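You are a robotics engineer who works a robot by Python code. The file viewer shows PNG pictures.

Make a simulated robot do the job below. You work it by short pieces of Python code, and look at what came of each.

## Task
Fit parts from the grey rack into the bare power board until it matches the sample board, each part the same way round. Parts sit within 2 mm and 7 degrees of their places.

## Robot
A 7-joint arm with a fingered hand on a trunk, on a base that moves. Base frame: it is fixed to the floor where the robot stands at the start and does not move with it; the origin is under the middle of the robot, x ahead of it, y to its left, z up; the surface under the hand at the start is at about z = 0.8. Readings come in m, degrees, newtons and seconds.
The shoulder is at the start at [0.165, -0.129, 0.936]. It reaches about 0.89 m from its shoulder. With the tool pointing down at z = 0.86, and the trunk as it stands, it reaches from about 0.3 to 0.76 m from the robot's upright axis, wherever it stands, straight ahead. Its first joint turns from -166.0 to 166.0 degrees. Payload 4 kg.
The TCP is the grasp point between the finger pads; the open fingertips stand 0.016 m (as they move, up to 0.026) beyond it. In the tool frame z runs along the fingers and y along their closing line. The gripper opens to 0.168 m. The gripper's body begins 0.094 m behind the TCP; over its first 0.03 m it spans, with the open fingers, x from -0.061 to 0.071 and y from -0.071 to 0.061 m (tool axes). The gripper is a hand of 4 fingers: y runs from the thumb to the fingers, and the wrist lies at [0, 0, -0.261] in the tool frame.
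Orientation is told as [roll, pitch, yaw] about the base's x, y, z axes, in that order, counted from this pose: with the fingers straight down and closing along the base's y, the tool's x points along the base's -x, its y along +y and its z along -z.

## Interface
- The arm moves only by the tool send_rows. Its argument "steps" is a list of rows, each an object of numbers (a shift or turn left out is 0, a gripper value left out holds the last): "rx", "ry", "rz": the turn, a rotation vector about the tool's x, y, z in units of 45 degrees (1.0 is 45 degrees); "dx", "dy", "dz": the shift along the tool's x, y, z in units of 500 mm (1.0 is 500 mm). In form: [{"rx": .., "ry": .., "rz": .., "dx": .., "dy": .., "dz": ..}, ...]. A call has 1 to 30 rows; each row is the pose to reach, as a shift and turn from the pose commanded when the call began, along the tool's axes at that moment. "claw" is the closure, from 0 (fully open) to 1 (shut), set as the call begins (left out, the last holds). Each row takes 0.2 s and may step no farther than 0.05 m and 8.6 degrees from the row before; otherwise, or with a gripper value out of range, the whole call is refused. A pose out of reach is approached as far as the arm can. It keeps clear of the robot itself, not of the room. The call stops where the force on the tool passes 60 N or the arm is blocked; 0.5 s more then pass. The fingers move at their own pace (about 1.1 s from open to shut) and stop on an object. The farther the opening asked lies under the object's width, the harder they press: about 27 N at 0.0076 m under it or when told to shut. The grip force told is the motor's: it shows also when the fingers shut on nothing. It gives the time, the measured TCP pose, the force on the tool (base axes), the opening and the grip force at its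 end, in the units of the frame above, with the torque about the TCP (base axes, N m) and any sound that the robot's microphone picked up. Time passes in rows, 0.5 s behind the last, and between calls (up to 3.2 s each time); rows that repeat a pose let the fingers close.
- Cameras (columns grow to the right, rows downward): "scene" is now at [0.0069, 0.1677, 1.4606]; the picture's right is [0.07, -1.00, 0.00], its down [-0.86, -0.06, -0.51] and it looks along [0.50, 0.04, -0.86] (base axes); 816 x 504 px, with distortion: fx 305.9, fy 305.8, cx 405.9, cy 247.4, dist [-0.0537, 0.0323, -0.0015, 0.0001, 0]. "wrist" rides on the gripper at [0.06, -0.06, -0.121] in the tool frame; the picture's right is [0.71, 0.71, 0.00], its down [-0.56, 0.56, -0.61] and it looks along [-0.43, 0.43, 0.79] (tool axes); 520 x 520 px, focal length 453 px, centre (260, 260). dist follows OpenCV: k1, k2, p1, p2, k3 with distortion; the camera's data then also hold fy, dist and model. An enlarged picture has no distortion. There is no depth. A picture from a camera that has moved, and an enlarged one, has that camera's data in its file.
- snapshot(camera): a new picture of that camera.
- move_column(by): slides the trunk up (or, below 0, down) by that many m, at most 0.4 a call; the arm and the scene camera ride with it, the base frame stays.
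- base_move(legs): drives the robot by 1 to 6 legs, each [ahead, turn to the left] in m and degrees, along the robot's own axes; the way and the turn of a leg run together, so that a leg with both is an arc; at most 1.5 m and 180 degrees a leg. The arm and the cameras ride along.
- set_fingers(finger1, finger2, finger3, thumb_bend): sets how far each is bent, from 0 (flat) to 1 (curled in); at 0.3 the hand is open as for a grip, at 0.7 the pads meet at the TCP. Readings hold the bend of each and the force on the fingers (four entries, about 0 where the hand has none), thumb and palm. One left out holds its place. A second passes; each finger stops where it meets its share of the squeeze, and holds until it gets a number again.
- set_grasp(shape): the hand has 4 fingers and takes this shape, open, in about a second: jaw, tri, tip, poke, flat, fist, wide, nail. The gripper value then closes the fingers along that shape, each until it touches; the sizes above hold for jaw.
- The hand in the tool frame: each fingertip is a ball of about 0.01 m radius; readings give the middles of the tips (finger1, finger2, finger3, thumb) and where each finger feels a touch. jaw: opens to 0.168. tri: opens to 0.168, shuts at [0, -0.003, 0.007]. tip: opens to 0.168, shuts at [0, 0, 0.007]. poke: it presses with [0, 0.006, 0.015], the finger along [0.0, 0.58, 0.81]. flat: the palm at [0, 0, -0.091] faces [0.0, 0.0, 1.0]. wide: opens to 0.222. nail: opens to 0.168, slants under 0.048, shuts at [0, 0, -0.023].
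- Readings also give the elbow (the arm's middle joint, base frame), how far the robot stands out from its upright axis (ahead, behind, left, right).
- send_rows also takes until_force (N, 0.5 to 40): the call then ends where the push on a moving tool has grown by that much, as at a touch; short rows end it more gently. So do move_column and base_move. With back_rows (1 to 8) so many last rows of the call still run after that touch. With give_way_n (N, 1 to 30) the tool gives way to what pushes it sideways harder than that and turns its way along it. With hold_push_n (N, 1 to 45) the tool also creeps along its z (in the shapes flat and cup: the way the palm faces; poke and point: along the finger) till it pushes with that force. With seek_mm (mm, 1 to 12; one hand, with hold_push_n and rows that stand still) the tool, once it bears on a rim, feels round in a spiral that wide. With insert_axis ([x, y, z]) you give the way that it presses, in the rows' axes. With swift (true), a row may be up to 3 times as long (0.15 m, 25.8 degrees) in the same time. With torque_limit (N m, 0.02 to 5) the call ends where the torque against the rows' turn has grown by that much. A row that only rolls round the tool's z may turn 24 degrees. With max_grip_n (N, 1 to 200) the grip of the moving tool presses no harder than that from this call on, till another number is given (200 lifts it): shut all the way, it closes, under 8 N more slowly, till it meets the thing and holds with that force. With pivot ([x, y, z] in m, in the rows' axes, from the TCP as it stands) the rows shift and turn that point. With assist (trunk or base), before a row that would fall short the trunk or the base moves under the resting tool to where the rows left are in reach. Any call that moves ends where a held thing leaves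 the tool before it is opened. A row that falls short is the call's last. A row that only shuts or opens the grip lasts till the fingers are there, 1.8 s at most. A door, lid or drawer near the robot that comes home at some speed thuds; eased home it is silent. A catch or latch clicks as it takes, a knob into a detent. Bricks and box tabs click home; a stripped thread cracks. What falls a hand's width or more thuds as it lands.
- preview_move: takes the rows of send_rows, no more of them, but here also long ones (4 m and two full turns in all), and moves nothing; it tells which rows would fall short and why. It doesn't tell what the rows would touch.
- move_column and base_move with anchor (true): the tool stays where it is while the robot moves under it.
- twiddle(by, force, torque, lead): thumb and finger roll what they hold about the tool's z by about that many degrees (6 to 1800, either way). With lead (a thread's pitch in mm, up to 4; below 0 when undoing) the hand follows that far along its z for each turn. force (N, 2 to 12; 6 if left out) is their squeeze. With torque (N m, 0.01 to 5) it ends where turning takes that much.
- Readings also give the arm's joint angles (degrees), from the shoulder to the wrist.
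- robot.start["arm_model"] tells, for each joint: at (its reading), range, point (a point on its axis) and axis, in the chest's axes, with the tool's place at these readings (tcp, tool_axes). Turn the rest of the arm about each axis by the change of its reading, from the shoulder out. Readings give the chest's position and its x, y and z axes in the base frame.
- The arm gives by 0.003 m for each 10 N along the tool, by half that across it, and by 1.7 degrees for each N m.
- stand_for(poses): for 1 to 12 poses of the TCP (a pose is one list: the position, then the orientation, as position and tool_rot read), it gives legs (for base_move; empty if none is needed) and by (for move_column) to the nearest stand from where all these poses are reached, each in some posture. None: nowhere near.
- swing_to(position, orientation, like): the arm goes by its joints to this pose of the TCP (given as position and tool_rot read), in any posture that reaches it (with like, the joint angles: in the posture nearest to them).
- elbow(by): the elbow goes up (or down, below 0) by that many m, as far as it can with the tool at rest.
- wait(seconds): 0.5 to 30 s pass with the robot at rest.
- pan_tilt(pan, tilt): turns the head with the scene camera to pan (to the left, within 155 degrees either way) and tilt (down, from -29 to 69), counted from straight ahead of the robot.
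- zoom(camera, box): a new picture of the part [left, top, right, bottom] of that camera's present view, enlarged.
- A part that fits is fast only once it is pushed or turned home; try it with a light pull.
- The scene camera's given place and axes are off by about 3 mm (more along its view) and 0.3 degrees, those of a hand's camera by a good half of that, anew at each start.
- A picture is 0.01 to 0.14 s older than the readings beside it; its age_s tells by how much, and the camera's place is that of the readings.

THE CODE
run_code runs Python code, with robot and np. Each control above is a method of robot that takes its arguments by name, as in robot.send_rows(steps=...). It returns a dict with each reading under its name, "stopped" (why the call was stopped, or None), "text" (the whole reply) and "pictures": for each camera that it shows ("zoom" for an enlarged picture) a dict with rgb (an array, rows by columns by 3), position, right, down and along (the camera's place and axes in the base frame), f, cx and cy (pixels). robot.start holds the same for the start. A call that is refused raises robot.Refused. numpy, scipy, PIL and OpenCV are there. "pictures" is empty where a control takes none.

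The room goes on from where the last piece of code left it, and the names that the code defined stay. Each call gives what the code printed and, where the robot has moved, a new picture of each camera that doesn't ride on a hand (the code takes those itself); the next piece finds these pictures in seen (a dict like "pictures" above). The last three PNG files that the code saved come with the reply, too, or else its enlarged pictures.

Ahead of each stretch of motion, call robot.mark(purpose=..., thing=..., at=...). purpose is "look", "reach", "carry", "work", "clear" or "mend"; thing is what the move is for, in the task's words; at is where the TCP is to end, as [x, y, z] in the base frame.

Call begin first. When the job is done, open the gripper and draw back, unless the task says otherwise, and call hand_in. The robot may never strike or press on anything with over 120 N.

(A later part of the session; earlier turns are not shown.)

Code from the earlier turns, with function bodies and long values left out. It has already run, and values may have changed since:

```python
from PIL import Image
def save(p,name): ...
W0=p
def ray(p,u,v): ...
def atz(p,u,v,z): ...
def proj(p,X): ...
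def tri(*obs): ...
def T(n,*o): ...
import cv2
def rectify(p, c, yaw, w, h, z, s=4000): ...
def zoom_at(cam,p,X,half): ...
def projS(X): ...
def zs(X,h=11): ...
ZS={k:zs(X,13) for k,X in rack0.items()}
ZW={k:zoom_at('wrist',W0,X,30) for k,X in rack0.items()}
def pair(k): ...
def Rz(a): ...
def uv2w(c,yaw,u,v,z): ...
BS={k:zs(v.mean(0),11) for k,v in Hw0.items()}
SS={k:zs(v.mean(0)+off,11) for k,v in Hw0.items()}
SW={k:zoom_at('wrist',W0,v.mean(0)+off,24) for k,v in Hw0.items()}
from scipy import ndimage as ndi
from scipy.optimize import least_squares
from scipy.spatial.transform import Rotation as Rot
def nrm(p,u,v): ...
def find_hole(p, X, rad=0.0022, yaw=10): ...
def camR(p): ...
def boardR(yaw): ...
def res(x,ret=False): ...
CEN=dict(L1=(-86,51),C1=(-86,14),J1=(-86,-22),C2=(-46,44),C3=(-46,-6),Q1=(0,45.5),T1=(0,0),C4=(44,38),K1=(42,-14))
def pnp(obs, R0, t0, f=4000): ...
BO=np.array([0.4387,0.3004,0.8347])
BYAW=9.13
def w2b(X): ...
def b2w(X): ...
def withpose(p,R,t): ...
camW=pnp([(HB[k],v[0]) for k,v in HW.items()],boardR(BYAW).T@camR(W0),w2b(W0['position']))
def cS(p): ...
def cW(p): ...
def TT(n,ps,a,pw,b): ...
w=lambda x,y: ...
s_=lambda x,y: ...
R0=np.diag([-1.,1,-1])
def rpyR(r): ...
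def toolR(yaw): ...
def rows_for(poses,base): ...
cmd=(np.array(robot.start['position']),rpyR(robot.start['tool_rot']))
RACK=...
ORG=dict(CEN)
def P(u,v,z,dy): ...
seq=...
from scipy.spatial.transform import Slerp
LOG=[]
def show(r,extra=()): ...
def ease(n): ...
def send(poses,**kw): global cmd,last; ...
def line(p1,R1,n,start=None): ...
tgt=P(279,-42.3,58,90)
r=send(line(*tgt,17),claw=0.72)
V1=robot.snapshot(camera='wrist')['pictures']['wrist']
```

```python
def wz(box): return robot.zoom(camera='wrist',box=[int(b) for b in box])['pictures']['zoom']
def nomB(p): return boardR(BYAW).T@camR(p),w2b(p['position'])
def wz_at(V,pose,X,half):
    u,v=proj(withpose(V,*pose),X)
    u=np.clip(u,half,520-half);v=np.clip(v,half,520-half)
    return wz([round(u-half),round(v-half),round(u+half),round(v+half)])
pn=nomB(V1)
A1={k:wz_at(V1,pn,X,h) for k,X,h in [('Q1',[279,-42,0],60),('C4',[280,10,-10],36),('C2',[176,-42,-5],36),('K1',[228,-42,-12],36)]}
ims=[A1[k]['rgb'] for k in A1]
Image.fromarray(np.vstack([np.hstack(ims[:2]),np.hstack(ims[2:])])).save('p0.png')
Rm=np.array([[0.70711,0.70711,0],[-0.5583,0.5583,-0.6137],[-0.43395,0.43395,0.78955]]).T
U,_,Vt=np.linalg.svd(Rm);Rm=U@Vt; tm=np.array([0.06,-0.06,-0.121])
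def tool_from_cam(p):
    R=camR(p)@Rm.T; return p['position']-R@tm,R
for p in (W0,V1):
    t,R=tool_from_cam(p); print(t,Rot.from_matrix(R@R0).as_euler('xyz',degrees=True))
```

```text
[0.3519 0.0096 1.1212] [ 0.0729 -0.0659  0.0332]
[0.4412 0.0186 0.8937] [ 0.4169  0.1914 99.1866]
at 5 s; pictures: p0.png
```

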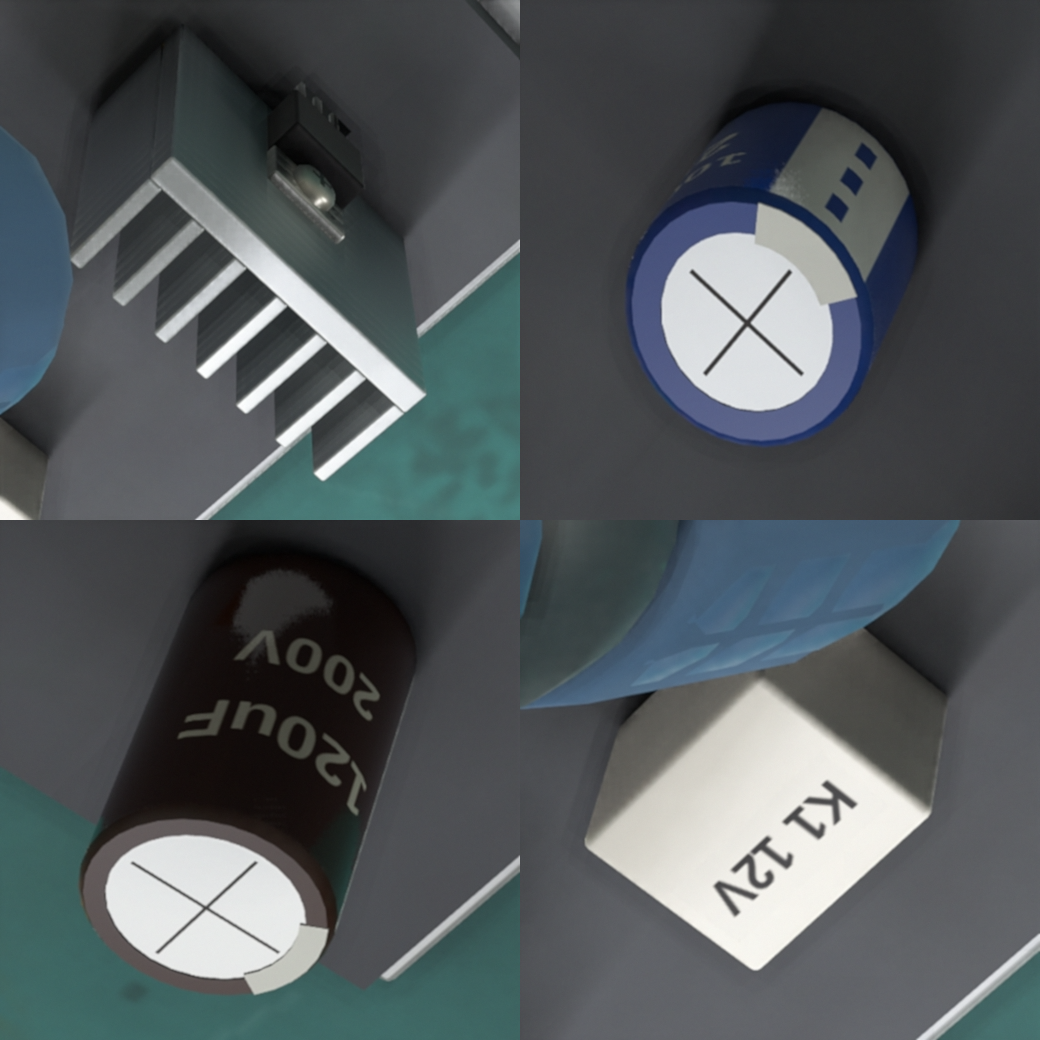

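```python
def seg(a,b,n,kind=0,m=0.08):
    a=np.array(a,float);b=np.array(b,float);t=np.linspace(m,1-m,n)[:,None]
    d=(b-a)/np.linalg.norm(b-a)
    return a+(b-a)*t,np.tile(d,(n,1)),np.ones(n,bool),np.full(n,kind)
def box(lo,hi,r,c,crease=False,n=10,only=None):
    lo=np.array(lo,float);hi=np.array(hi,float);out=[]
    for ax in range(3):
        a1,a2=[i for i in range(3) if i!=ax]
        for s1 in (0,1):
            for s2 in (0,1):
                if only is not None and not only(ax,s1,s2): continue
                A=lo+r;B=hi-r;A=A.copy();B=B.copy()
                A[a1]=B[a1]=(hi[a1]-r if s1 else lo[a1]+r);A[a2]=B[a2]=(hi[a2]-r if s2 else lo[a2]+r)
                X,T_,ok,k=seg(A,B,n)
                n1=np.eye(3)[a1]*(2*s1-1);n2=np.eye(3)[a2]*(2*s2-1)
                v=c-X;v/=np.linalg.norm(v,axis=1)[:,None]
                f1=v@n1;f2=v@n2
                sil=(f1*f2<0)&(np.minimum(abs(f1),abs(f2))>0.10)
                both=(f1>0.1)&(f2>0.1)
                nn=np.cross(T_,v);nn/=np.linalg.norm(nn,axis=1)[:,None];nn*=np.sign(nn@(n1+n2))[:,None]
                nn[both]=(n1+n2)/np.sqrt(2)
                out.append((X+r*nn,T_,sil|(both&crease),k))
    return out
def circ(c0,R,n,a0=0,a1=360,kind=0):
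    a=np.radians(np.linspace(a0,a1,n,endpoint=False)+(a1-a0)/n/2)
    e=np.c_[np.cos(a),np.sin(a),0*a]
    return np.array(c0)+R*e,np.c_[-np.sin(a),np.cos(a),0*a],np.ones(n,bool),np.full(n,kind)
def cyl(R,H,r,c,z0=0):
    out=[];d=np.hypot(*c[:2]);a=np.arctan2(c[1],c[0]);b=np.arccos(R/d)
    for s in (-1,1):
        x,y=R*np.cos(a+s*b),R*np.sin(a+s*b); out.append(seg([x,y,z0+r],[x,y,H-r],14))
    for z,sg in ((z0+r,-1),(H-r,1)):
        X,T_,ok,k=circ([0,0,z],R-r,48); e=X*[1,1,0]/(R-r)
        v=c-X;v/=np.linalg.norm(v,axis=1)[:,None]
        nn=np.cross(T_,v);nn/=np.linalg.norm(nn,axis=1)[:,None];nn*=np.sign(nn[:,2]*sg)[:,None]
        out.append((X+r*nn,T_,(v*e).sum(1)*sg<-0.1,k))
    return out
def m_cap(d,c):
    # stripe toward -x in the cap's own frame, turned by d['s']
    Rs=Rz(d['s']); c=Rs.T@c; H=d['H']
    o=cyl(d['R'],H,d['r'],c)
    o.append(circ([0,0,H+d['dz']],d['rd'],40,-140,140))
    L=d['rd']*0.8
    for a,b in (([-L,0],[-1,0]),([1,0],[L,0]),([0,-L],[0,-1]),([0,1],[0,L])): o.append(seg(a+[H+d['dz']],b+[H+d['dz']],7,1))
    for s in (-1,1):
        a=np.radians(180+s*d['sa']);e=np.array([np.cos(a),np.sin(a),0]);R=d['R']+0.05
        X,T_,ok,k=seg(R*e+[0,0,2],R*e+[0,0,H-2],12); v=c-X;v/=np.linalg.norm(v,axis=1)[:,None]
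        o.append((X,T_,v@e>0.2,k))
    return [(X@Rs.T,T_@Rs.T,ok,k) for X,T_,ok,k in o],[]
def m_box(d,c):
    return box([-d['a'],-d['b'],0],[d['a'],d['b'],d['H']],d['r'],c,n=14),[]
def m_Q1(d,c):
    a,H=d['a'],d['H'];y0,y1,y2=-6,-6+d['t'],-6+d['D'];o=[]
    o+=box([-a,y0,0],[a,y2,H],d['r'],c,crease=True,n=14,only=lambda ax,s1,s2:(ax==0 and s1==0) or ax==1 or ax==2)
    for i in range(7):
        x=(-a+d['ft']/2)+i*(2*a-d['ft'])/6
        for s in (-1,1):
            if abs(x+s*d['ft']/2)<a-0.1: o.append(seg([x+s*(d['ft']/2-0.03),y1,H],[x+s*(d['ft']/2-0.03),y2,H],4,m=0.2))
        o.append(seg([x-0.4,y2,H],[x+0.4,y2,H],2,m=0.3))
        if i<6: o.append(seg([x+1,y1,H],[x+4.5,y1,H],2,m=0.3))
    return o,[([-5.3,-11,-1],[5.3,-6.3,20])]
def m_T1(d,c):
    a,b,H=d['a'],d['b'],d['H'];o=[]
    o+=box([-a,-b,d['z0']],[a,b,H],d['r'],c)
    o+=box([-d['pa'],-d['pb'],0],[d['pa'],d['pb'],d['ph']],0.4,c)
    t=d['tb'];e=d['te']
    for s in (-1,1):
        o.append(seg([-a,s*t,H+e],[a,s*t,H+e],16))
        o.append(seg([s*d['la'],-t,H+e],[s*d['la'],t,H+e],8))
        for q in (-1,1):
            X,T_,ok,k=seg([s*(a+e),q*t,d['z0']],[s*(a+e),q*t,H],10);v=c-X;v/=np.linalg.norm(v,axis=1)[:,None]
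            o.append((X,T_,v[:,0]*s>0.15,k))
    return o,[([-a+.3,-b+.3,d['z0']+.3],[a-.3,b-.3,H-.3]),([-10.5,-12.5,3.5],[10.5,12.5,20.5]),([-d['pa']+.3,-d['pb']+.3,0.3],[d['pa']-.3,d['pb']-.3,d['ph']-.3])]
def m_J1(d,c):
    a=d['a'];o=[]
    o+=box([-a,-d['b'],0],[a,d['b'],d['h']],d['r'],c,only=lambda ax,s1,s2: ax==2 or s2==0)
    o+=box([-a,d['y0'],d['h']],[a,d['y1'],d['H']],d['r'],c,only=lambda ax,s1,s2: ax==2 or s2==1)
    for x in (-7.62,0,7.62): o.append(circ([x,d['ys'],d['H']+d['zs']],d['rs'],14))
    return o,[([-a+.4,-d['b']+.4,.4],[a-.4,d['b']-.4,d['h']-.2]),([-a+.4,d['y0']+.4,d['h']-1],[a-.4,d['y1']-.4,d['H']-.4])]
def m_L1(d,c):
    return box([-d['a'],-d['b'],0],[d['a'],d['b'],d['H']],d['r'],c,n=16,crease=True),[([-12,-5.5,8],[12,5.5,21]),([-8,-5.5,3.5],[8,5.5,26.5])]
MOD=dict(Q1=m_Q1,T1=m_T1,J1=m_J1,L1=m_L1,K1=m_box,C1=m_box,C2=m_cap,C3=m_cap,C4=m_cap)
big=dict(R=9,H=30,r=0.6,rd=7.1,dz=0.1,sa=28)
DIM=dict(Q1=dict(a=17,H=34.5,t=3,D=14,ft=1.2,r=0.15),T1=dict(a=15,b=5,H=24,z0=2,r=0.4,pa=13,pb=13,ph=3,tb=3.8,te=0.15,la=10),
 J1=dict(a=11.5,b=6,h=12,H=20,y0=-4,y1=4.5,r=0.4,ys=0,zs=0.2,rs=2.2),L1=dict(a=11,b=7,H=3,r=0.4),K1=dict(a=9.5,b=7.75,H=15.5,r=0.6),C1=dict(a=13,b=6,H=21,r=0.8),
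 C2=dict(big,s=0),C3=dict(big,s=180),C4=dict(R=6.5,H=20.4,r=0.6,rd=4.6,dz=0.1,sa=32,s=90))
def samples(k,d,c):
    o,occ=MOD[k](d,c)
    return [np.concatenate([x[i] for x in o]) for i in range(4)],occ
def hitbox(X,c,lo,hi):
    D=c-X
    with np.errstate(all='ignore'):
        t0=(np.array(lo)-X)/D;t1=(np.array(hi)-X)/D
    tn=np.minimum(t0,t1).max(1);tf=np.maximum(t0,t1).min(1)
    return (tn<tf)&(tf>0)
def blue_mask(p):
    if 'mask' not in p:
        im=cv2.GaussianBlur(p['rgb'],(0,0),1.5); h=cv2.cvtColor(im,cv2.COLOR_RGB2HSV)
        m=(h[...,0]>=97)&(h[...,0]<=110)&(h[...,1]>75)&(h[...,2]>45)
        m=ndi.binary_opening(m,iterations=3); p['mask']=ndi.binary_dilation(m,iterations=6)
    return p['mask']
def measure(p,q,nv,kind,rng):
    if 'fl' not in p: p['fl']=cv2.GaussianBlur(np.sqrt(p['rgb'].astype(np.float32)*255),(0,0),0.8)
    st=0.25;s=np.arange(-rng-2,rng+2+st/2,st);tv=np.c_[-nv[:,1],nv[:,0]];pr=0
    for t in (-3,-1.5,0,1.5,3):
        Q=(q[:,None]+nv[:,None]*s[None,:,None]+t*tv[:,None]-0.5).astype(np.float32)
        pr=pr+cv2.remap(p['fl'],Q[...,0],Q[...,1],cv2.INTER_LINEAR)/5
    g=np.linalg.norm(ndi.gaussian_filter1d(pr,2.5,axis=1,order=1),axis=2)/st
    g2=ndi.gaussian_filter1d(pr.mean(2),5,axis=1,order=2)/st**2*2
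    g=np.where(kind[:,None]==1,g2,g)
    gw=g*np.exp(-0.5*(s/(rng*0.9))**2); gw[:,abs(s)>rng]=-1
    pk=np.zeros_like(g,bool);pk[:,1:-1]=(g[:,1:-1]>=g[:,:-2])&(g[:,1:-1]>g[:,2:]); gw[~pk]=-1
    i=gw.argmax(1).clip(1,len(s)-2);j=np.arange(len(i))
    a,b,c=g[j,i-1],g[j,i],g[j,i+1]
    off=s[i]+st*0.5*(a-c)/np.minimum(a-2*b+c,-1e-9)
    return off,np.where(gw[j,i]>0,b,0)
def corresp(k,d,Rp,tp,p,rng,mask=True):
    c=Rp.T@(p['position']-tp);(X,T_,ok,kind),occ=samples(k,d,c)
    ok=ok.copy()
    for lo,hi in occ: ok&=~hitbox(X,c,lo,hi)
    q=proj(p,X@Rp.T+tp);q2=proj(p,(X+0.1*T_)@Rp.T+tp);t=q2-q;t/=np.linalg.norm(t,axis=1)[:,None];nv=np.c_[t[:,1],-t[:,0]]
    H,W=p['rgb'].shape[:2];m=rng+4
    ok&=(q[:,0]>m)&(q[:,0]<W-m)&(q[:,1]>m)&(q[:,1]<H-m)
    off,g=measure(p,q,nv,kind,rng);mm=q+nv*off[:,None];ok&=g>1.5
    if mask:
        mk=blue_mask(p);ii=np.clip(mm.astype(int),0,[W-1,H-1]);ok&=~mk[ii[:,1],ii[:,0]]
    return ok,mm,nv,np.minimum(g/6,1)**0.5
def resid(k,d,Rp,tp,p,co):
    ok,mm,nv,wt=co;c=Rp.T@(p['position']-tp);(X,_,_,_),_=samples(k,d,c)
    return (((proj(p,X@Rp.T+tp)-mm)*nv).sum(1)*wt)[ok]
def overlay(k,d,Rp,tp,p,co=None,im=None):
    im=p['rgb'].copy() if im is None else im
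    c=Rp.T@(p['position']-tp);(X,T_,ok,kind),occ=samples(k,d,c);q=proj(p,X@Rp.T+tp)
    for lo,hi in occ: ok=ok&~hitbox(X,c,lo,hi)
    for i in np.where(ok)[0]:
        col=(255,0,255)
        if co is not None and co[0][i]: col=(0,255,0) if abs((q[i]-co[1][i])@co[2][i])<1.5 else (255,60,0)
        cv2.circle(im,(int((q[i,0]-.5)*16),int((q[i,1]-.5)*16)),22,col,-1,cv2.LINE_AA,4)
    return im
def rackpose(k): u,v,a=RACK[k]; return Rz(a),np.array([u,v,-20.8])
RACK['C3']=(228,113.7,90)
key0=dict(C2='BN',C3='BF')
def crop(p,X,h=190):
    u,v=proj(p,X).astype(int);H,W=p['rgb'].shape[:2];u=np.clip(u,h,W-h);v=np.clip(v,h,H-h);return (slice(v-h,v+h),slice(u-h,u+h))
RP={}
def fit0(k,free,views,pose=None):
    d=dict(DIM[k]);Rp,tp=pose or rackpose(k)
    def un(x):
        dd=dict(d);dd.update({f:d[f]+x[4+i] for i,f in enumerate(free)});return dd,Rz(x[3])@Rp,tp+x[:3]
    x=np.zeros(4+len(free))
    for rng in (6,4,3,2,2):
        cos=[corresp(k,*un(x),p,rng,False) for p in views]
        x=least_squares(lambda x:np.r_[np.concatenate([resid(k,*un(x),p,co) for p,co in zip(views,cos)]),x[4:]*1.0],x,loss='cauchy',f_scale=0.6).x
    dd,R,t=un(x);print(k,t.round(2),round(x[3],2),{f:round(float(dd[f]),2) for f in free});RP[k]=(dd,R,t)
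    return np.vstack([overlay(k,dd,R,t,p,co)[crop(p,t+[0,0,12],230)] for p,co in zip(views,cos)])
FREE=dict(Q1=['a','H','t','D','ft'],T1=['a','b','H','pa','pb','tb','la','z0'],J1=['a','b','h','H','y0','y1','ys','rs'],L1=['a','b','H'],K1=['a','b','H'],C1=['a','b','H'],C2=['R','H','rd','sa','dz'],C3=['R','H','rd','dz'],C4=['R','H','rd','sa','dz'])
o=[fit0(k,FREE[k],[cS(ZS[key0.get(k,k)]),cW(ZW[key0.get(k,k)])]) for k in FREE]
for i in range(3): Image.fromarray(np.hstack(o[3*i:3*i+3])).save(f'p{i}.png')
```

```text
Q1 [279.99 -42.04 -20.92] 0.01 {'a': 17.02, 'H': 34.3, 't': 2.98, 'D': 13.97, 'ft': 1.66}
T1 [228.04  62.02 -21.84] -0.05 {'a': 15.04, 'b': 5.32, 'H': 25.35, 'pa': 12.77, 'pb': 13.0, 'tb': 3.73, 'la': 10.1, 'z0': 2.16}
J1 [176.02  62.04 -21.72] 0.04 {'a': 11.45, 'b': 6.12, 'h': 12.0, 'H': 21.05, 'y0': -3.98, 'y1': 4.38, 'ys': 0.41, 'rs': 2.25}
L1 [228.04   9.87 -21.43] 0.25 {'a': 10.86, 'b': 7.02, 'H': 2.47}
K1 [228.01 -42.02 -21.44] -0.02 {'a': 9.51, 'b': 7.73, 'H': 15.46}
C1 [279.99  61.84 -21.17] -0.02 {'a': 12.97, 'b': 5.98, 'H': 20.86}
C2 [176.02 -41.99 -21.74] -0.23 {'R': 8.8, 'H': 31.11, 'rd': 6.99, 'sa': 29.29, 'dz': -0.03}
C3 [228.04 113.93 -21.57] -0.04 {'R': 8.82, 'H': 30.97, 'rd': 6.98, 'dz': 0.03}
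C4 [280.02   9.9  -21.02] -0.0 {'R': 6.57, 'H': 20.29, 'rd': 4.49, 'sa': 30.77, 'dz': 0.25}
at 5 s; pictures: p0.png, p1.png, p2.png
```

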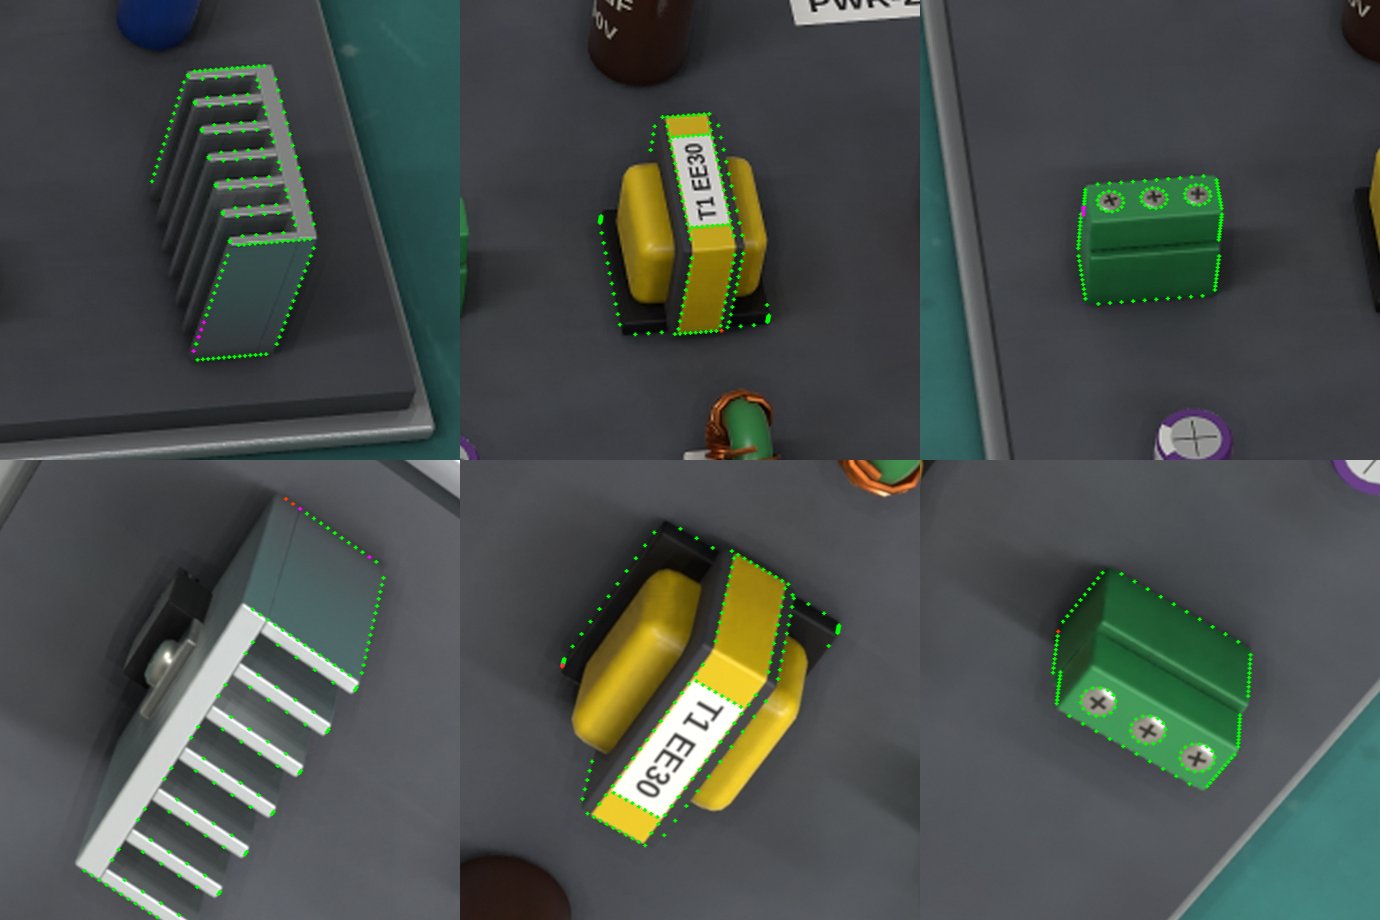

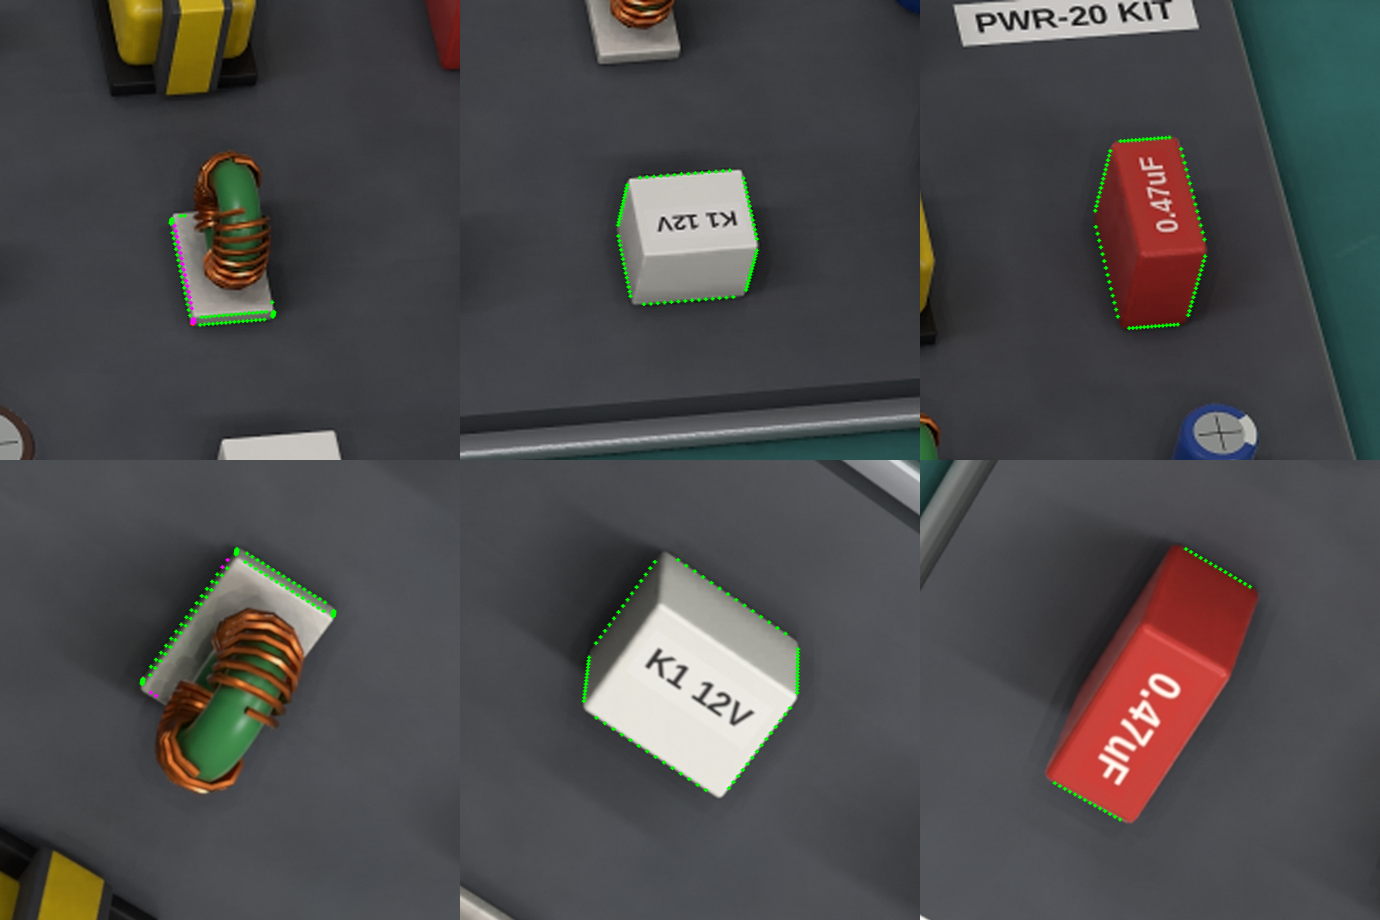

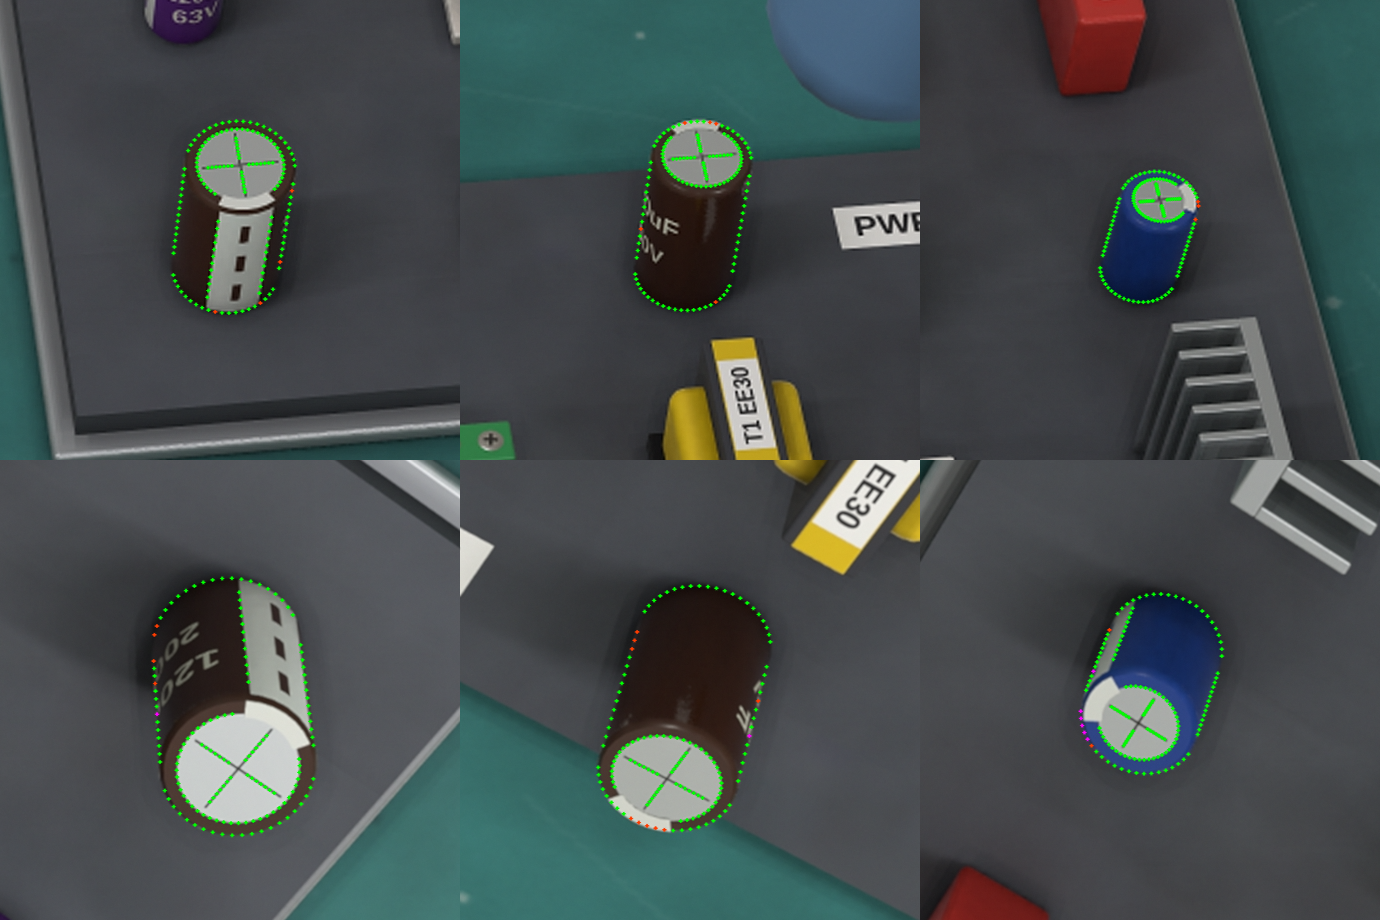

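```python
RACK=dict(Q1=(280,-42,90),K1=(228,-42,180),C2=(176,-42,90),C4=(280,10,90),L1=(228,10,90),C1=(280,62,90),T1=(228,62,90),J1=(176,62,180),C3=(228,114,90))
for k in RP: DIM[k].update({f:float(RP[k][0][f]) for f in FREE[k]})
RPOSE={k:(Rz(RACK[k][2]),np.array([RACK[k][0],RACK[k][1],RP[k][2][2]])) for k in RACK}
def fitcam(pics,pose,poses=None,rngs=(14,10,6,4,3,2),mask=True):
    # pics: {part: picture}; the parts stand at known poses
    poses=poses or RPOSE; R0_,t0=pose; piv=np.mean([poses[k][1] for k in pics],0)
    def un(x):
        dR=Rot.from_rotvec(x[:3]).as_matrix(); return dR@R0_,piv+dR@(t0-piv)+x[3:]
    x=np.zeros(6)
    for rng in rngs:
        cs={}
        for k,p in pics.items():
            q=withpose(p,*un(x)); cs[k]=corresp(k,DIM[k],*poses[k],q,rng,mask and k!='C4')
            for c_ in ('fl','mask'):
                if c_ in q: p[c_]=q[c_]
        s=least_squares(lambda x:np.concatenate([resid(k,DIM[k],*poses[k],withpose(p,*un(x)),cs[k]) for k,p in pics.items()]),x,x_scale=[1e-3]*3+[.1]*3,loss='cauchy',f_scale=max(0.7,rng/6)); x=s.x
    ims=[overlay(k,DIM[k],*poses[k],withpose(p,*un(x)),cs[k]) for k,p in pics.items()]
    return un(x),np.median(abs(s.fun)),ims
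def grid(ims,name,nc=2):
    ims=list(ims)
    while len(ims)%nc: ims.append(np.zeros_like(ims[0]))
    Image.fromarray(np.vstack([np.hstack(ims[i:i+nc]) for i in range(0,len(ims),nc)])).save(name)
obs=[([280,10,-0.5],nrm(A1['C4'],747-520,323)),([176,-42,9.35],nrm(A1['C2'],206,908-520)),([286,-59,13.4],nrm(A1['Q1'],426,395)),([286,-25,13.4],nrm(A1['Q1'],173,155)),([286,-25,-20.9],nrm(A1['Q1'],185,27)),([218.7,-49.6,-6.1],nrm(A1['K1'],757-520,971-520))]
c1=pnp(obs,*pn,f=2000); print(c1[1:],pn[1])
c1,e,ims=fitcam(A1,c1[:2]); print(c1[1],e); grid(ims,'p0.png')
CAL=[(W0,camW[:2]),(V1,c1)]
def calib(prior=True):
    # unknown: mount error (6), board origin (3), yaw, tilt(2)
    def un(x): return Rot.from_rotvec(np.radians(x[:3])).as_matrix(),x[3:6],Rot.from_rotvec(np.radians(x[9:12])).as_matrix()@boardR(BYAW),BO*1000+x[6:9]
    def r(x):
        dR,dt,RB,tB=un(x);o=[]
        for p,(Rc,tc) in CAL:
            Rn=camR(p);R1=Rn@dR;t1=p['position']*1000+Rn@dt
            R2=RB@Rc;t2=RB@tc+tB
            o+=list((t1-t2)/0.3)+list(np.degrees(Rot.from_matrix(R1@R2.T).as_rotvec())/0.06)
        return np.r_[o,x[:3]/0.2,x[3:6]/2,x[9:11]/0.05]
    s=least_squares(r,np.zeros(12)); n=len(CAL)
    print('mount',s.x[:3].round(3),(Rm@s.x[3:6]).round(2),'board',s.x[6:9].round(2),s.x[9:].round(3)); print((s.fun[:6*n].reshape(n,6)*[.3,.3,.3,.06,.06,.06]).round(2))
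    return un(s.x)
HE=calib()
```

```text
(array([339.7831,  17.4128, 181.9134]), np.float64(1.1113904080320947)) [338.1483  18.681  179.8   ]
[339.5424  18.6438 181.3932] 0.3512631990809865
mount [ 0.069 -0.002 -0.032] [0.77 0.77 0.  ] board [-0.96  0.42 -1.15] [-0.019  0.039  0.003]
[[ 0.   -0.01  0.5  -0.   -0.02  0.05]
 [-0.    0.01 -0.5  -0.02  0.   -0.06]]
at 5 s; pictures: p0.png
```

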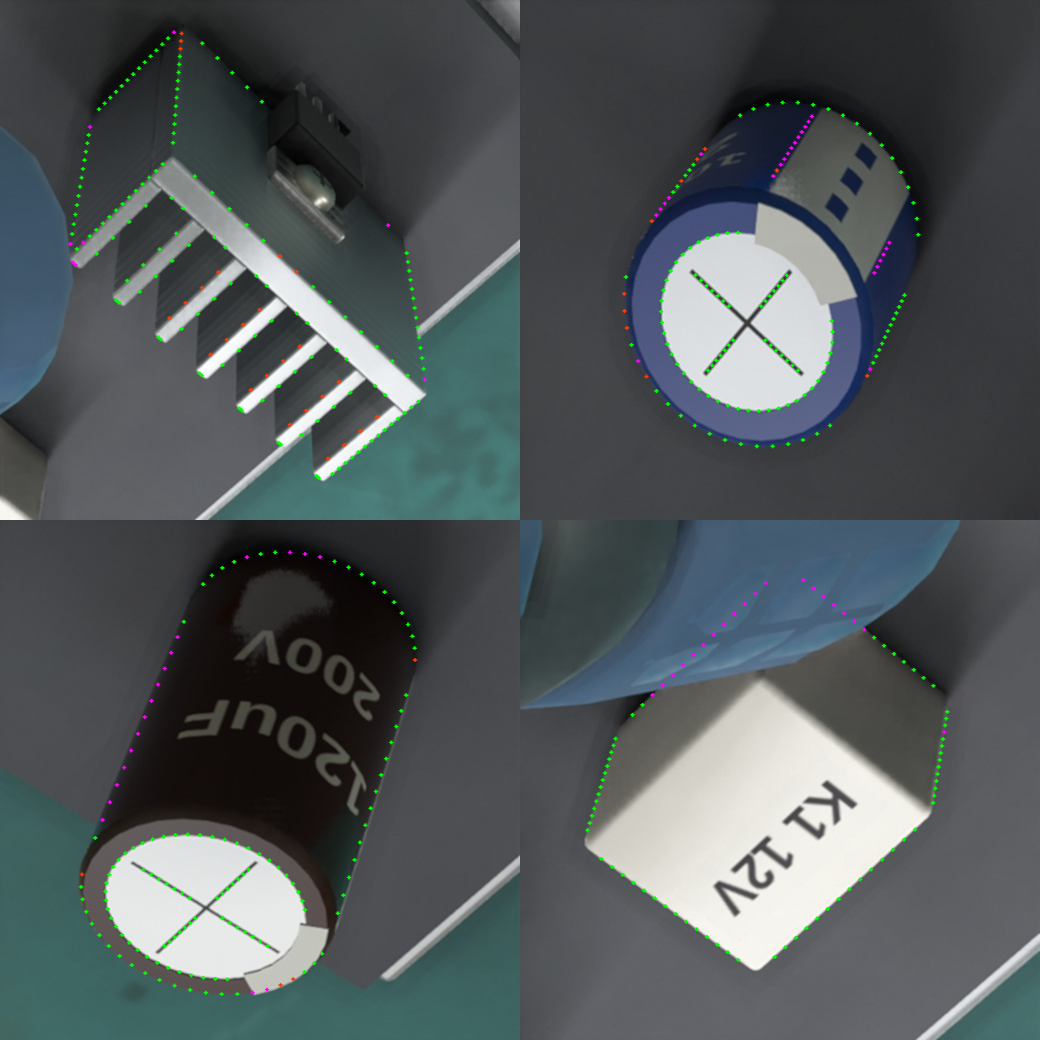

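```python
def toolB(cam):
    dR,dt,_,_=HE; Rc,tc=cam
    Rn=Rc@dR.T; tn=tc-Rn@dt; R=Rn@Rm.T
    return tn-R@tm*1000,R          # mm, board frame
def camB(t,R):
    dR,dt,_,_=HE; Rn=R@Rm; return Rn@dR,t+R@tm*1000+Rn@dt
RBm=boardR(BYAW)
def tB(dy): return RBm.T@toolR(BYAW+dy)
def eul(R): return Rot.from_matrix(RBm@R@R0@Rz(0)).as_euler('xyz',degrees=True)-[0,0,BYAW]
def fix(cam):
    global OFF
    t,R=toolB(cam)
    OFF=(b2w(t)-cmd[0],RBm@R@cmd[1].T)
    print('tool',t.round(2),eul(R).round(2),'off',(OFF[0]*1000).round(2),np.degrees(Rot.from_matrix(OFF[1]).as_rotvec()).round(2))
    return t,R
def C(t,R): return (b2w(t)-OFF[0],OFF[1].T@RBm@R)       # command for a wanted true pose
def nowB(): return w2b(cmd[0]+OFF[0]),RBm.T@OFF[1]@cmd[1]
fix(c1)
g=np.array([281.0,-42,10.8])
robot.mark(purpose='reach',thing='heat sink Q1',at=list(map(float,b2w(g))))
r=send(line(*C(g,tB(90)),6)); show(r)
V2=robot.snapshot(camera='wrist')['pictures']['wrist']
pn=camB(*nowB())
A2={k:wz_at(V2,pn,X,h) for k,X,h in [('Q1',[279,-42,0],85),('C4',[280,10,-10],45),('C2',[176,-42,-5],45),('K1',[228,-42,-12],45)]}
c2,e,ims=fitcam(A2,pn); print(e); fix(c2); grid(ims,'p0.png'); save(V2,'w.png')
```

```text
tool [279.22 -41.48  60.61] [ 0.37  0.16 90.11] off [ 0.85 -0.09  2.61] [-0.21  0.34  0.11]
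{'stopped': None, 'time': 6.5, 'position': [0.4433, 0.0171, 0.8425], 'tool_rot': [-0.2, -0.3, 99.1], 'ft_force': [-0.4, -0.3, -0.4], 'ft_torque': [0.0, 0.04, 0.0], 'finger_gap': 0.0477, 'gripper_force': 0.1, 'fingertips': [[0.1239, -0.0004, -0.0123], [0.0002, 0.0326, 0.0058], [-0.1245, -0.0005, -0.0116], [-0.0003, -0.0331, 0.0067]], 'finger forces': [0.0, 0.0, 0.0, 0.0, 0.0, 0.0], 'joint angles': [54.1, -81.8, 10.7, 121.0, -0.3, 48.1, -161.3], 'chest position': [0.0004, 0.0009, 1.0159]}
0.35511004756513365
tool [280.99 -42.44  10.05] [-0.45 -0.36 89.86] off [ 0.41 -0.15  1.87] [ 0.21 -0.05 -0.03]
at 7 s; pictures: scene, p0.png, w.png
```

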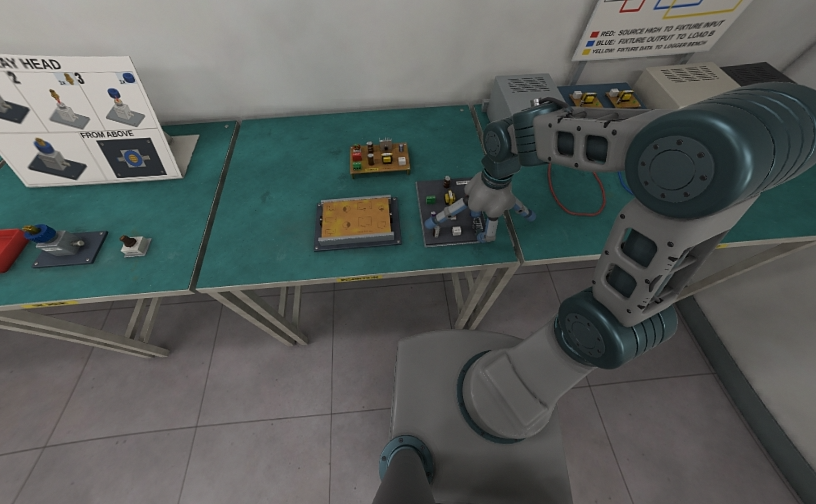

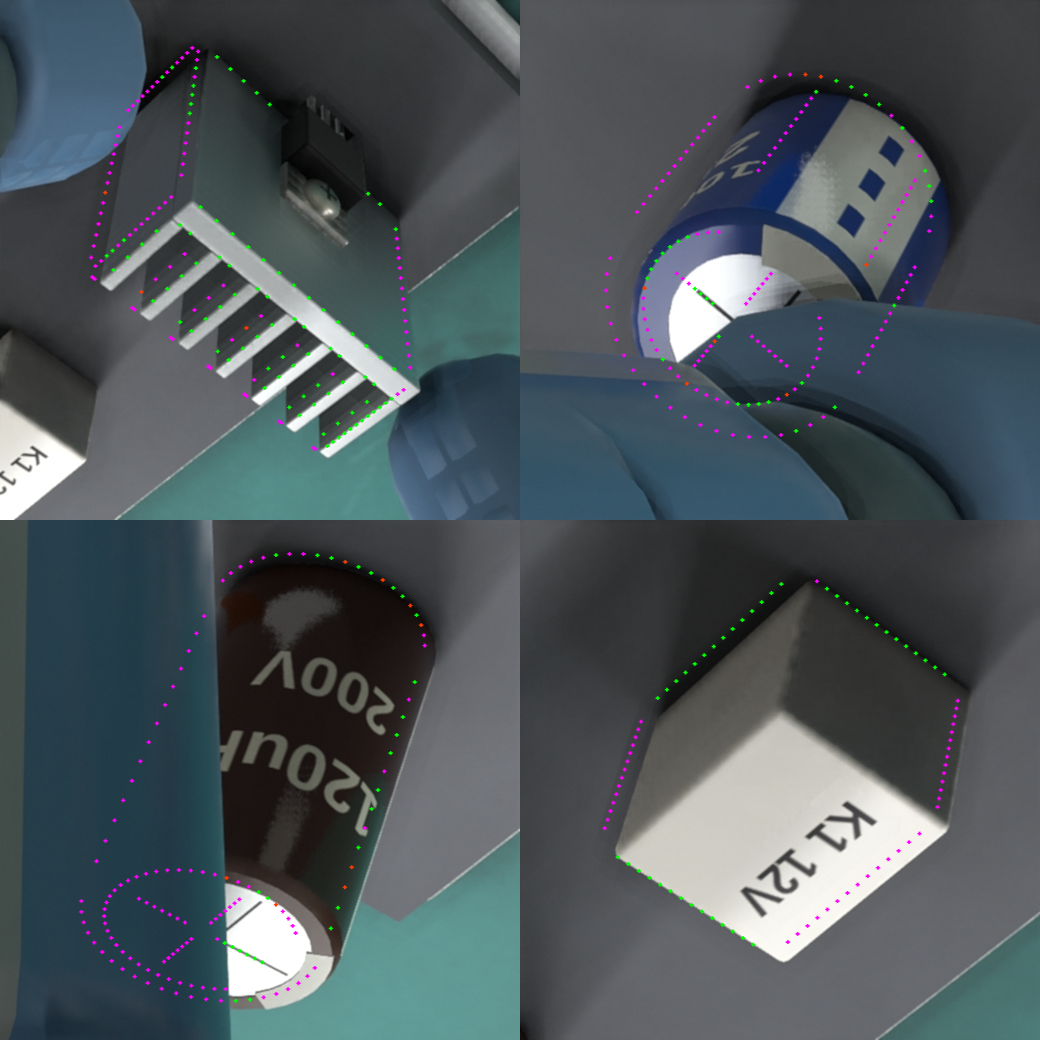

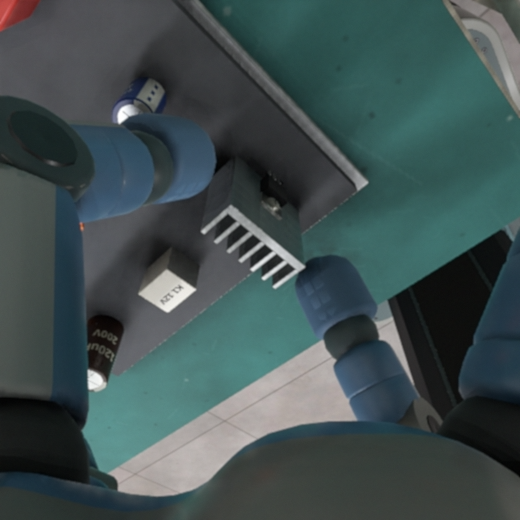

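```python
def gradim(p):
    if 'gx' not in p:
        f=cv2.GaussianBlur(np.sqrt(p['rgb'].astype(np.float32)*255),(0,0),1.6)
        p['gx']=cv2.Sobel(f,cv2.CV_32F,1,0)/8;p['gy']=cv2.Sobel(f,cv2.CV_32F,0,1)/8
    return p['gx'],p['gy']
def score_shift(k,Rp,tp,p,pose,D,mask):
    # D: (n,3) shifts of the part in the board frame
    q=withpose(p,*pose);c=Rp.T@(pose[1]-tp);(X,T_,ok,kind),occ=samples(k,DIM[k],c);ok=ok&(kind==0)
    for lo,hi in occ: ok&=~hitbox(X,c,lo,hi)
    Xw=X[ok]@Rp.T+tp;t=proj(q,Xw+0.1*T_[ok]@Rp.T)-proj(q,Xw);t/=np.linalg.norm(t,axis=1)[:,None]
    Q=(proj(q,Xw[None]+D[:,None])-0.5).astype(np.float32);gx,gy=gradim(p)
    a=cv2.remap(gx,Q[...,0],Q[...,1],cv2.INTER_LINEAR);b=cv2.remap(gy,Q[...,0],Q[...,1],cv2.INTER_LINEAR)
    gn=np.linalg.norm(a*t[None,:,1,None]-b*t[None,:,0,None],axis=2);gt=np.linalg.norm(a*t[None,:,0,None]+b*t[None,:,1,None],axis=2)
    sc=np.tanh(np.maximum(gn-gt,0)/8)
    if mask: sc*=1-cv2.remap(blue_mask(p).astype(np.float32),Q[...,0],Q[...,1],cv2.INTER_NEAREST)
    return sc.sum(1)
def coarse(pics,pose,poses,w=3.0,dz=3.0):
    a=np.arange(-w,w+.01,0.15);b=np.arange(-dz,dz+.01,1.0)
    G=np.stack(np.meshgrid(a,a,b),-1).reshape(-1,3)@pose[0].T
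    sc=sum(score_shift(k,*poses[k],p,pose,G,k!='C4') for k,p in pics.items())
    return G[sc.argmax()]
def locate(pics,pose,poses=None,w=3.0):
    poses=poses or RPOSE
    d=coarse(pics,pose,poses,w)
    return fitcam(pics,(pose[0],pose[1]-d),poses,rngs=(8,6,4,3,2))
c2,e,ims=locate(A2,nomB(V2)); print(e); fix(c2); grid(ims,'p0.png')
CAL.append((V2,c2)); HE=calib(); fix(c2)
```

```text
0.4165779927008553
tool [281.08 -40.8   10.27] [ 0.02 -0.27 90.04] off [2.04 0.02 2.08] [0.05 0.41 0.15]
mount [ 0.062  0.014 -0.011] [0.67 0.58 0.15] board [-0.92  0.3  -1.34] [-0.01   0.044  0.005]
[[ 0.   -0.01  0.57  0.01 -0.02  0.04]
 [ 0.09  0.29 -0.4  -0.05  0.02 -0.07]
 [-0.09 -0.28 -0.17  0.04 -0.03  0.02]]
tool [281.17 -40.95  10.4 ] [ 0.   -0.28 90.05] off [ 1.91 -0.09  2.22] [0.06 0.39 0.16]
at 7 s; pictures: p0.png
```

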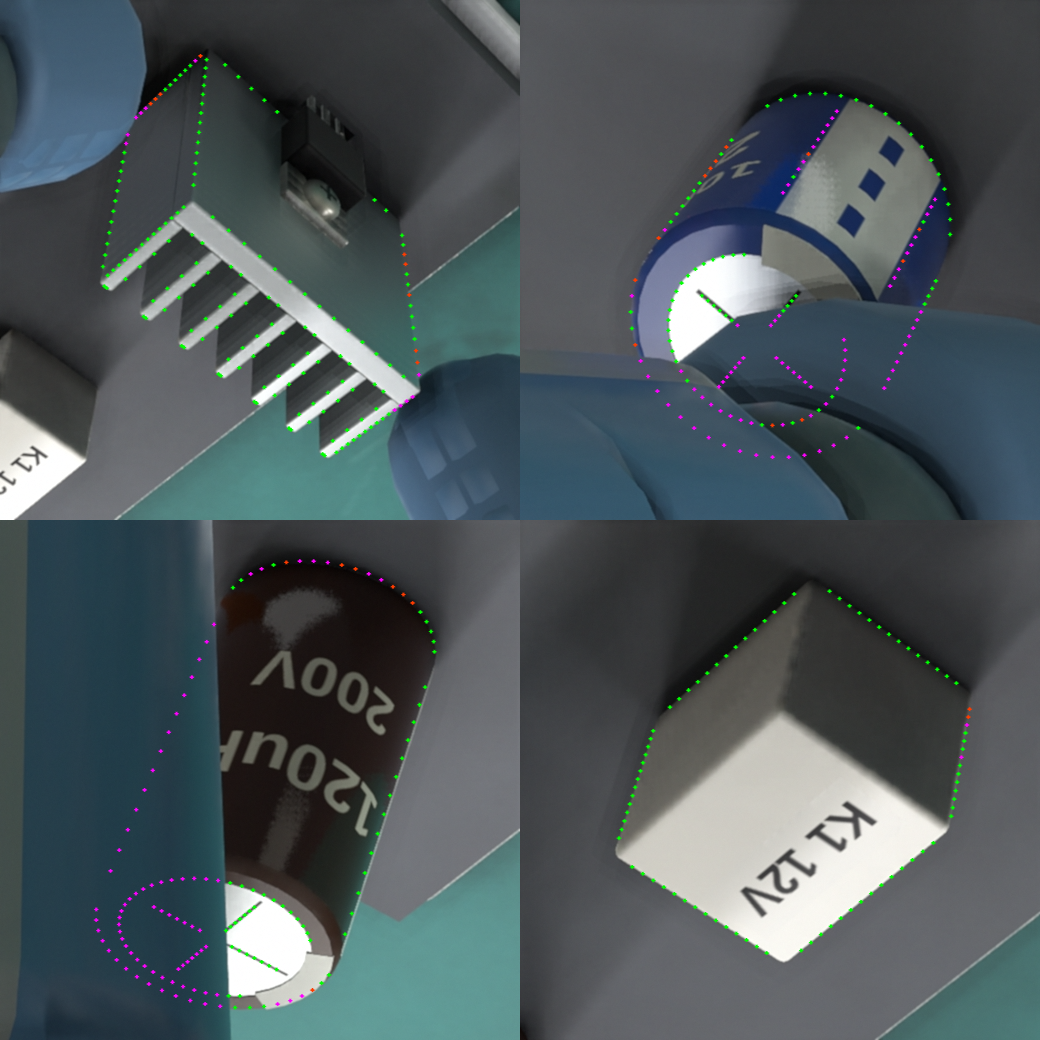

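```python
def fitpart(k,p,pose,Rp,tp,w=3.0,dz=3.0,rngs=(8,6,4,3,2),prior=None):
    # pose of part k in the frame in which the camera has 'pose'
    if w: tp=tp+coarse({k:p},pose,{k:(Rp,tp)},w,dz)
    q=withpose(p,*pose); piv=np.array([0,0,DIM[k]['H']*0.6])
    def un(x):
        R=Rot.from_rotvec(x[:3]).as_matrix()@Rp; return R,tp+Rp@piv-R@piv+x[3:]
    x=np.zeros(6)
    for rng in rngs:
        co=corresp(k,DIM[k],*un(x),q,rng,k!='C4')
        f=lambda x:resid(k,DIM[k],*un(x),q,co)
        g_=(lambda x:np.r_[f(x),prior(*un(x))]) if prior else f
        s=least_squares(g_,x,x_scale=[1e-2]*3+[.1]*3,loss='cauchy',f_scale=max(0.7,rng/6)); x=s.x
    R,t=un(x)
    return R,t,np.median(abs(s.fun)),overlay(k,DIM[k],R,t,q,co)
def pe(R): return Rot.from_matrix(R).as_euler('xyz',degrees=True).round(2)
t,R=nowB()
tg=C(np.array([281.1,-42,10.4]),R)
r=send([tg]*4,claw=1.0); show(r,('bend',))
V3=robot.snapshot(camera='wrist')['pictures']['wrist']
pn=camB(*nowB())
A3={k:wz_at(V3,pn,X,h) for k,X,h in [('C4',[280,10,-10],45),('C2',[176,-42,-5],45),('K1',[228,-42,-12],45)]}
c3,e,ims=locate(A3,pn); print(e); fix(c3)
pq=wz_at(V3,pn,[279,-42,0],75)
Rq,tq,e,im=fitpart('Q1',pq,c3,*RPOSE['Q1']); print(tq,pe(Rq),e)
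grid(ims+[im],'p0.png'); save(V3,'w.png')
```

```text
{'stopped': None, 'time': 7.8, 'position': [0.44, 0.0162, 0.8431], 'tool_rot': [-0.2, -0.3, 99.1], 'ft_force': [0.1, 0.9, 0.4], 'ft_torque': [0.02, 0.01, -0.01], 'finger_gap': 0.0318, 'gripper_force': 27.1, 'fingertips': [[0.119, 0.0005, -0.0093], [-0.0001, 0.0239, 0.0056], [-0.119, -0.0002, -0.0084], [0.0, -0.0228, 0.0049]], 'finger forces': [0.0, 23.4, 0.0, 0.1, 23.6, 0.0], 'joint angles': [54.2, -82.0, 10.4, 121.3, -0.3, 48.2, -161.2], 'chest position': [0.0004, 0.001, 1.0159], 'bend': [0.09, 0.63, 0.09, 0.62]}
0.22978547661808946
tool [281.   -42.32  11.4 ] [ 0.06 -0.08 90.  ] off [ 1.57 -0.04  3.22] [-0.15  0.41  0.11]
[280.0111 -42.805  -19.7369] [-0.29 -2.11 89.82] 0.26381478702728955
at 8 s; pictures: scene, p0.png, w.png
```

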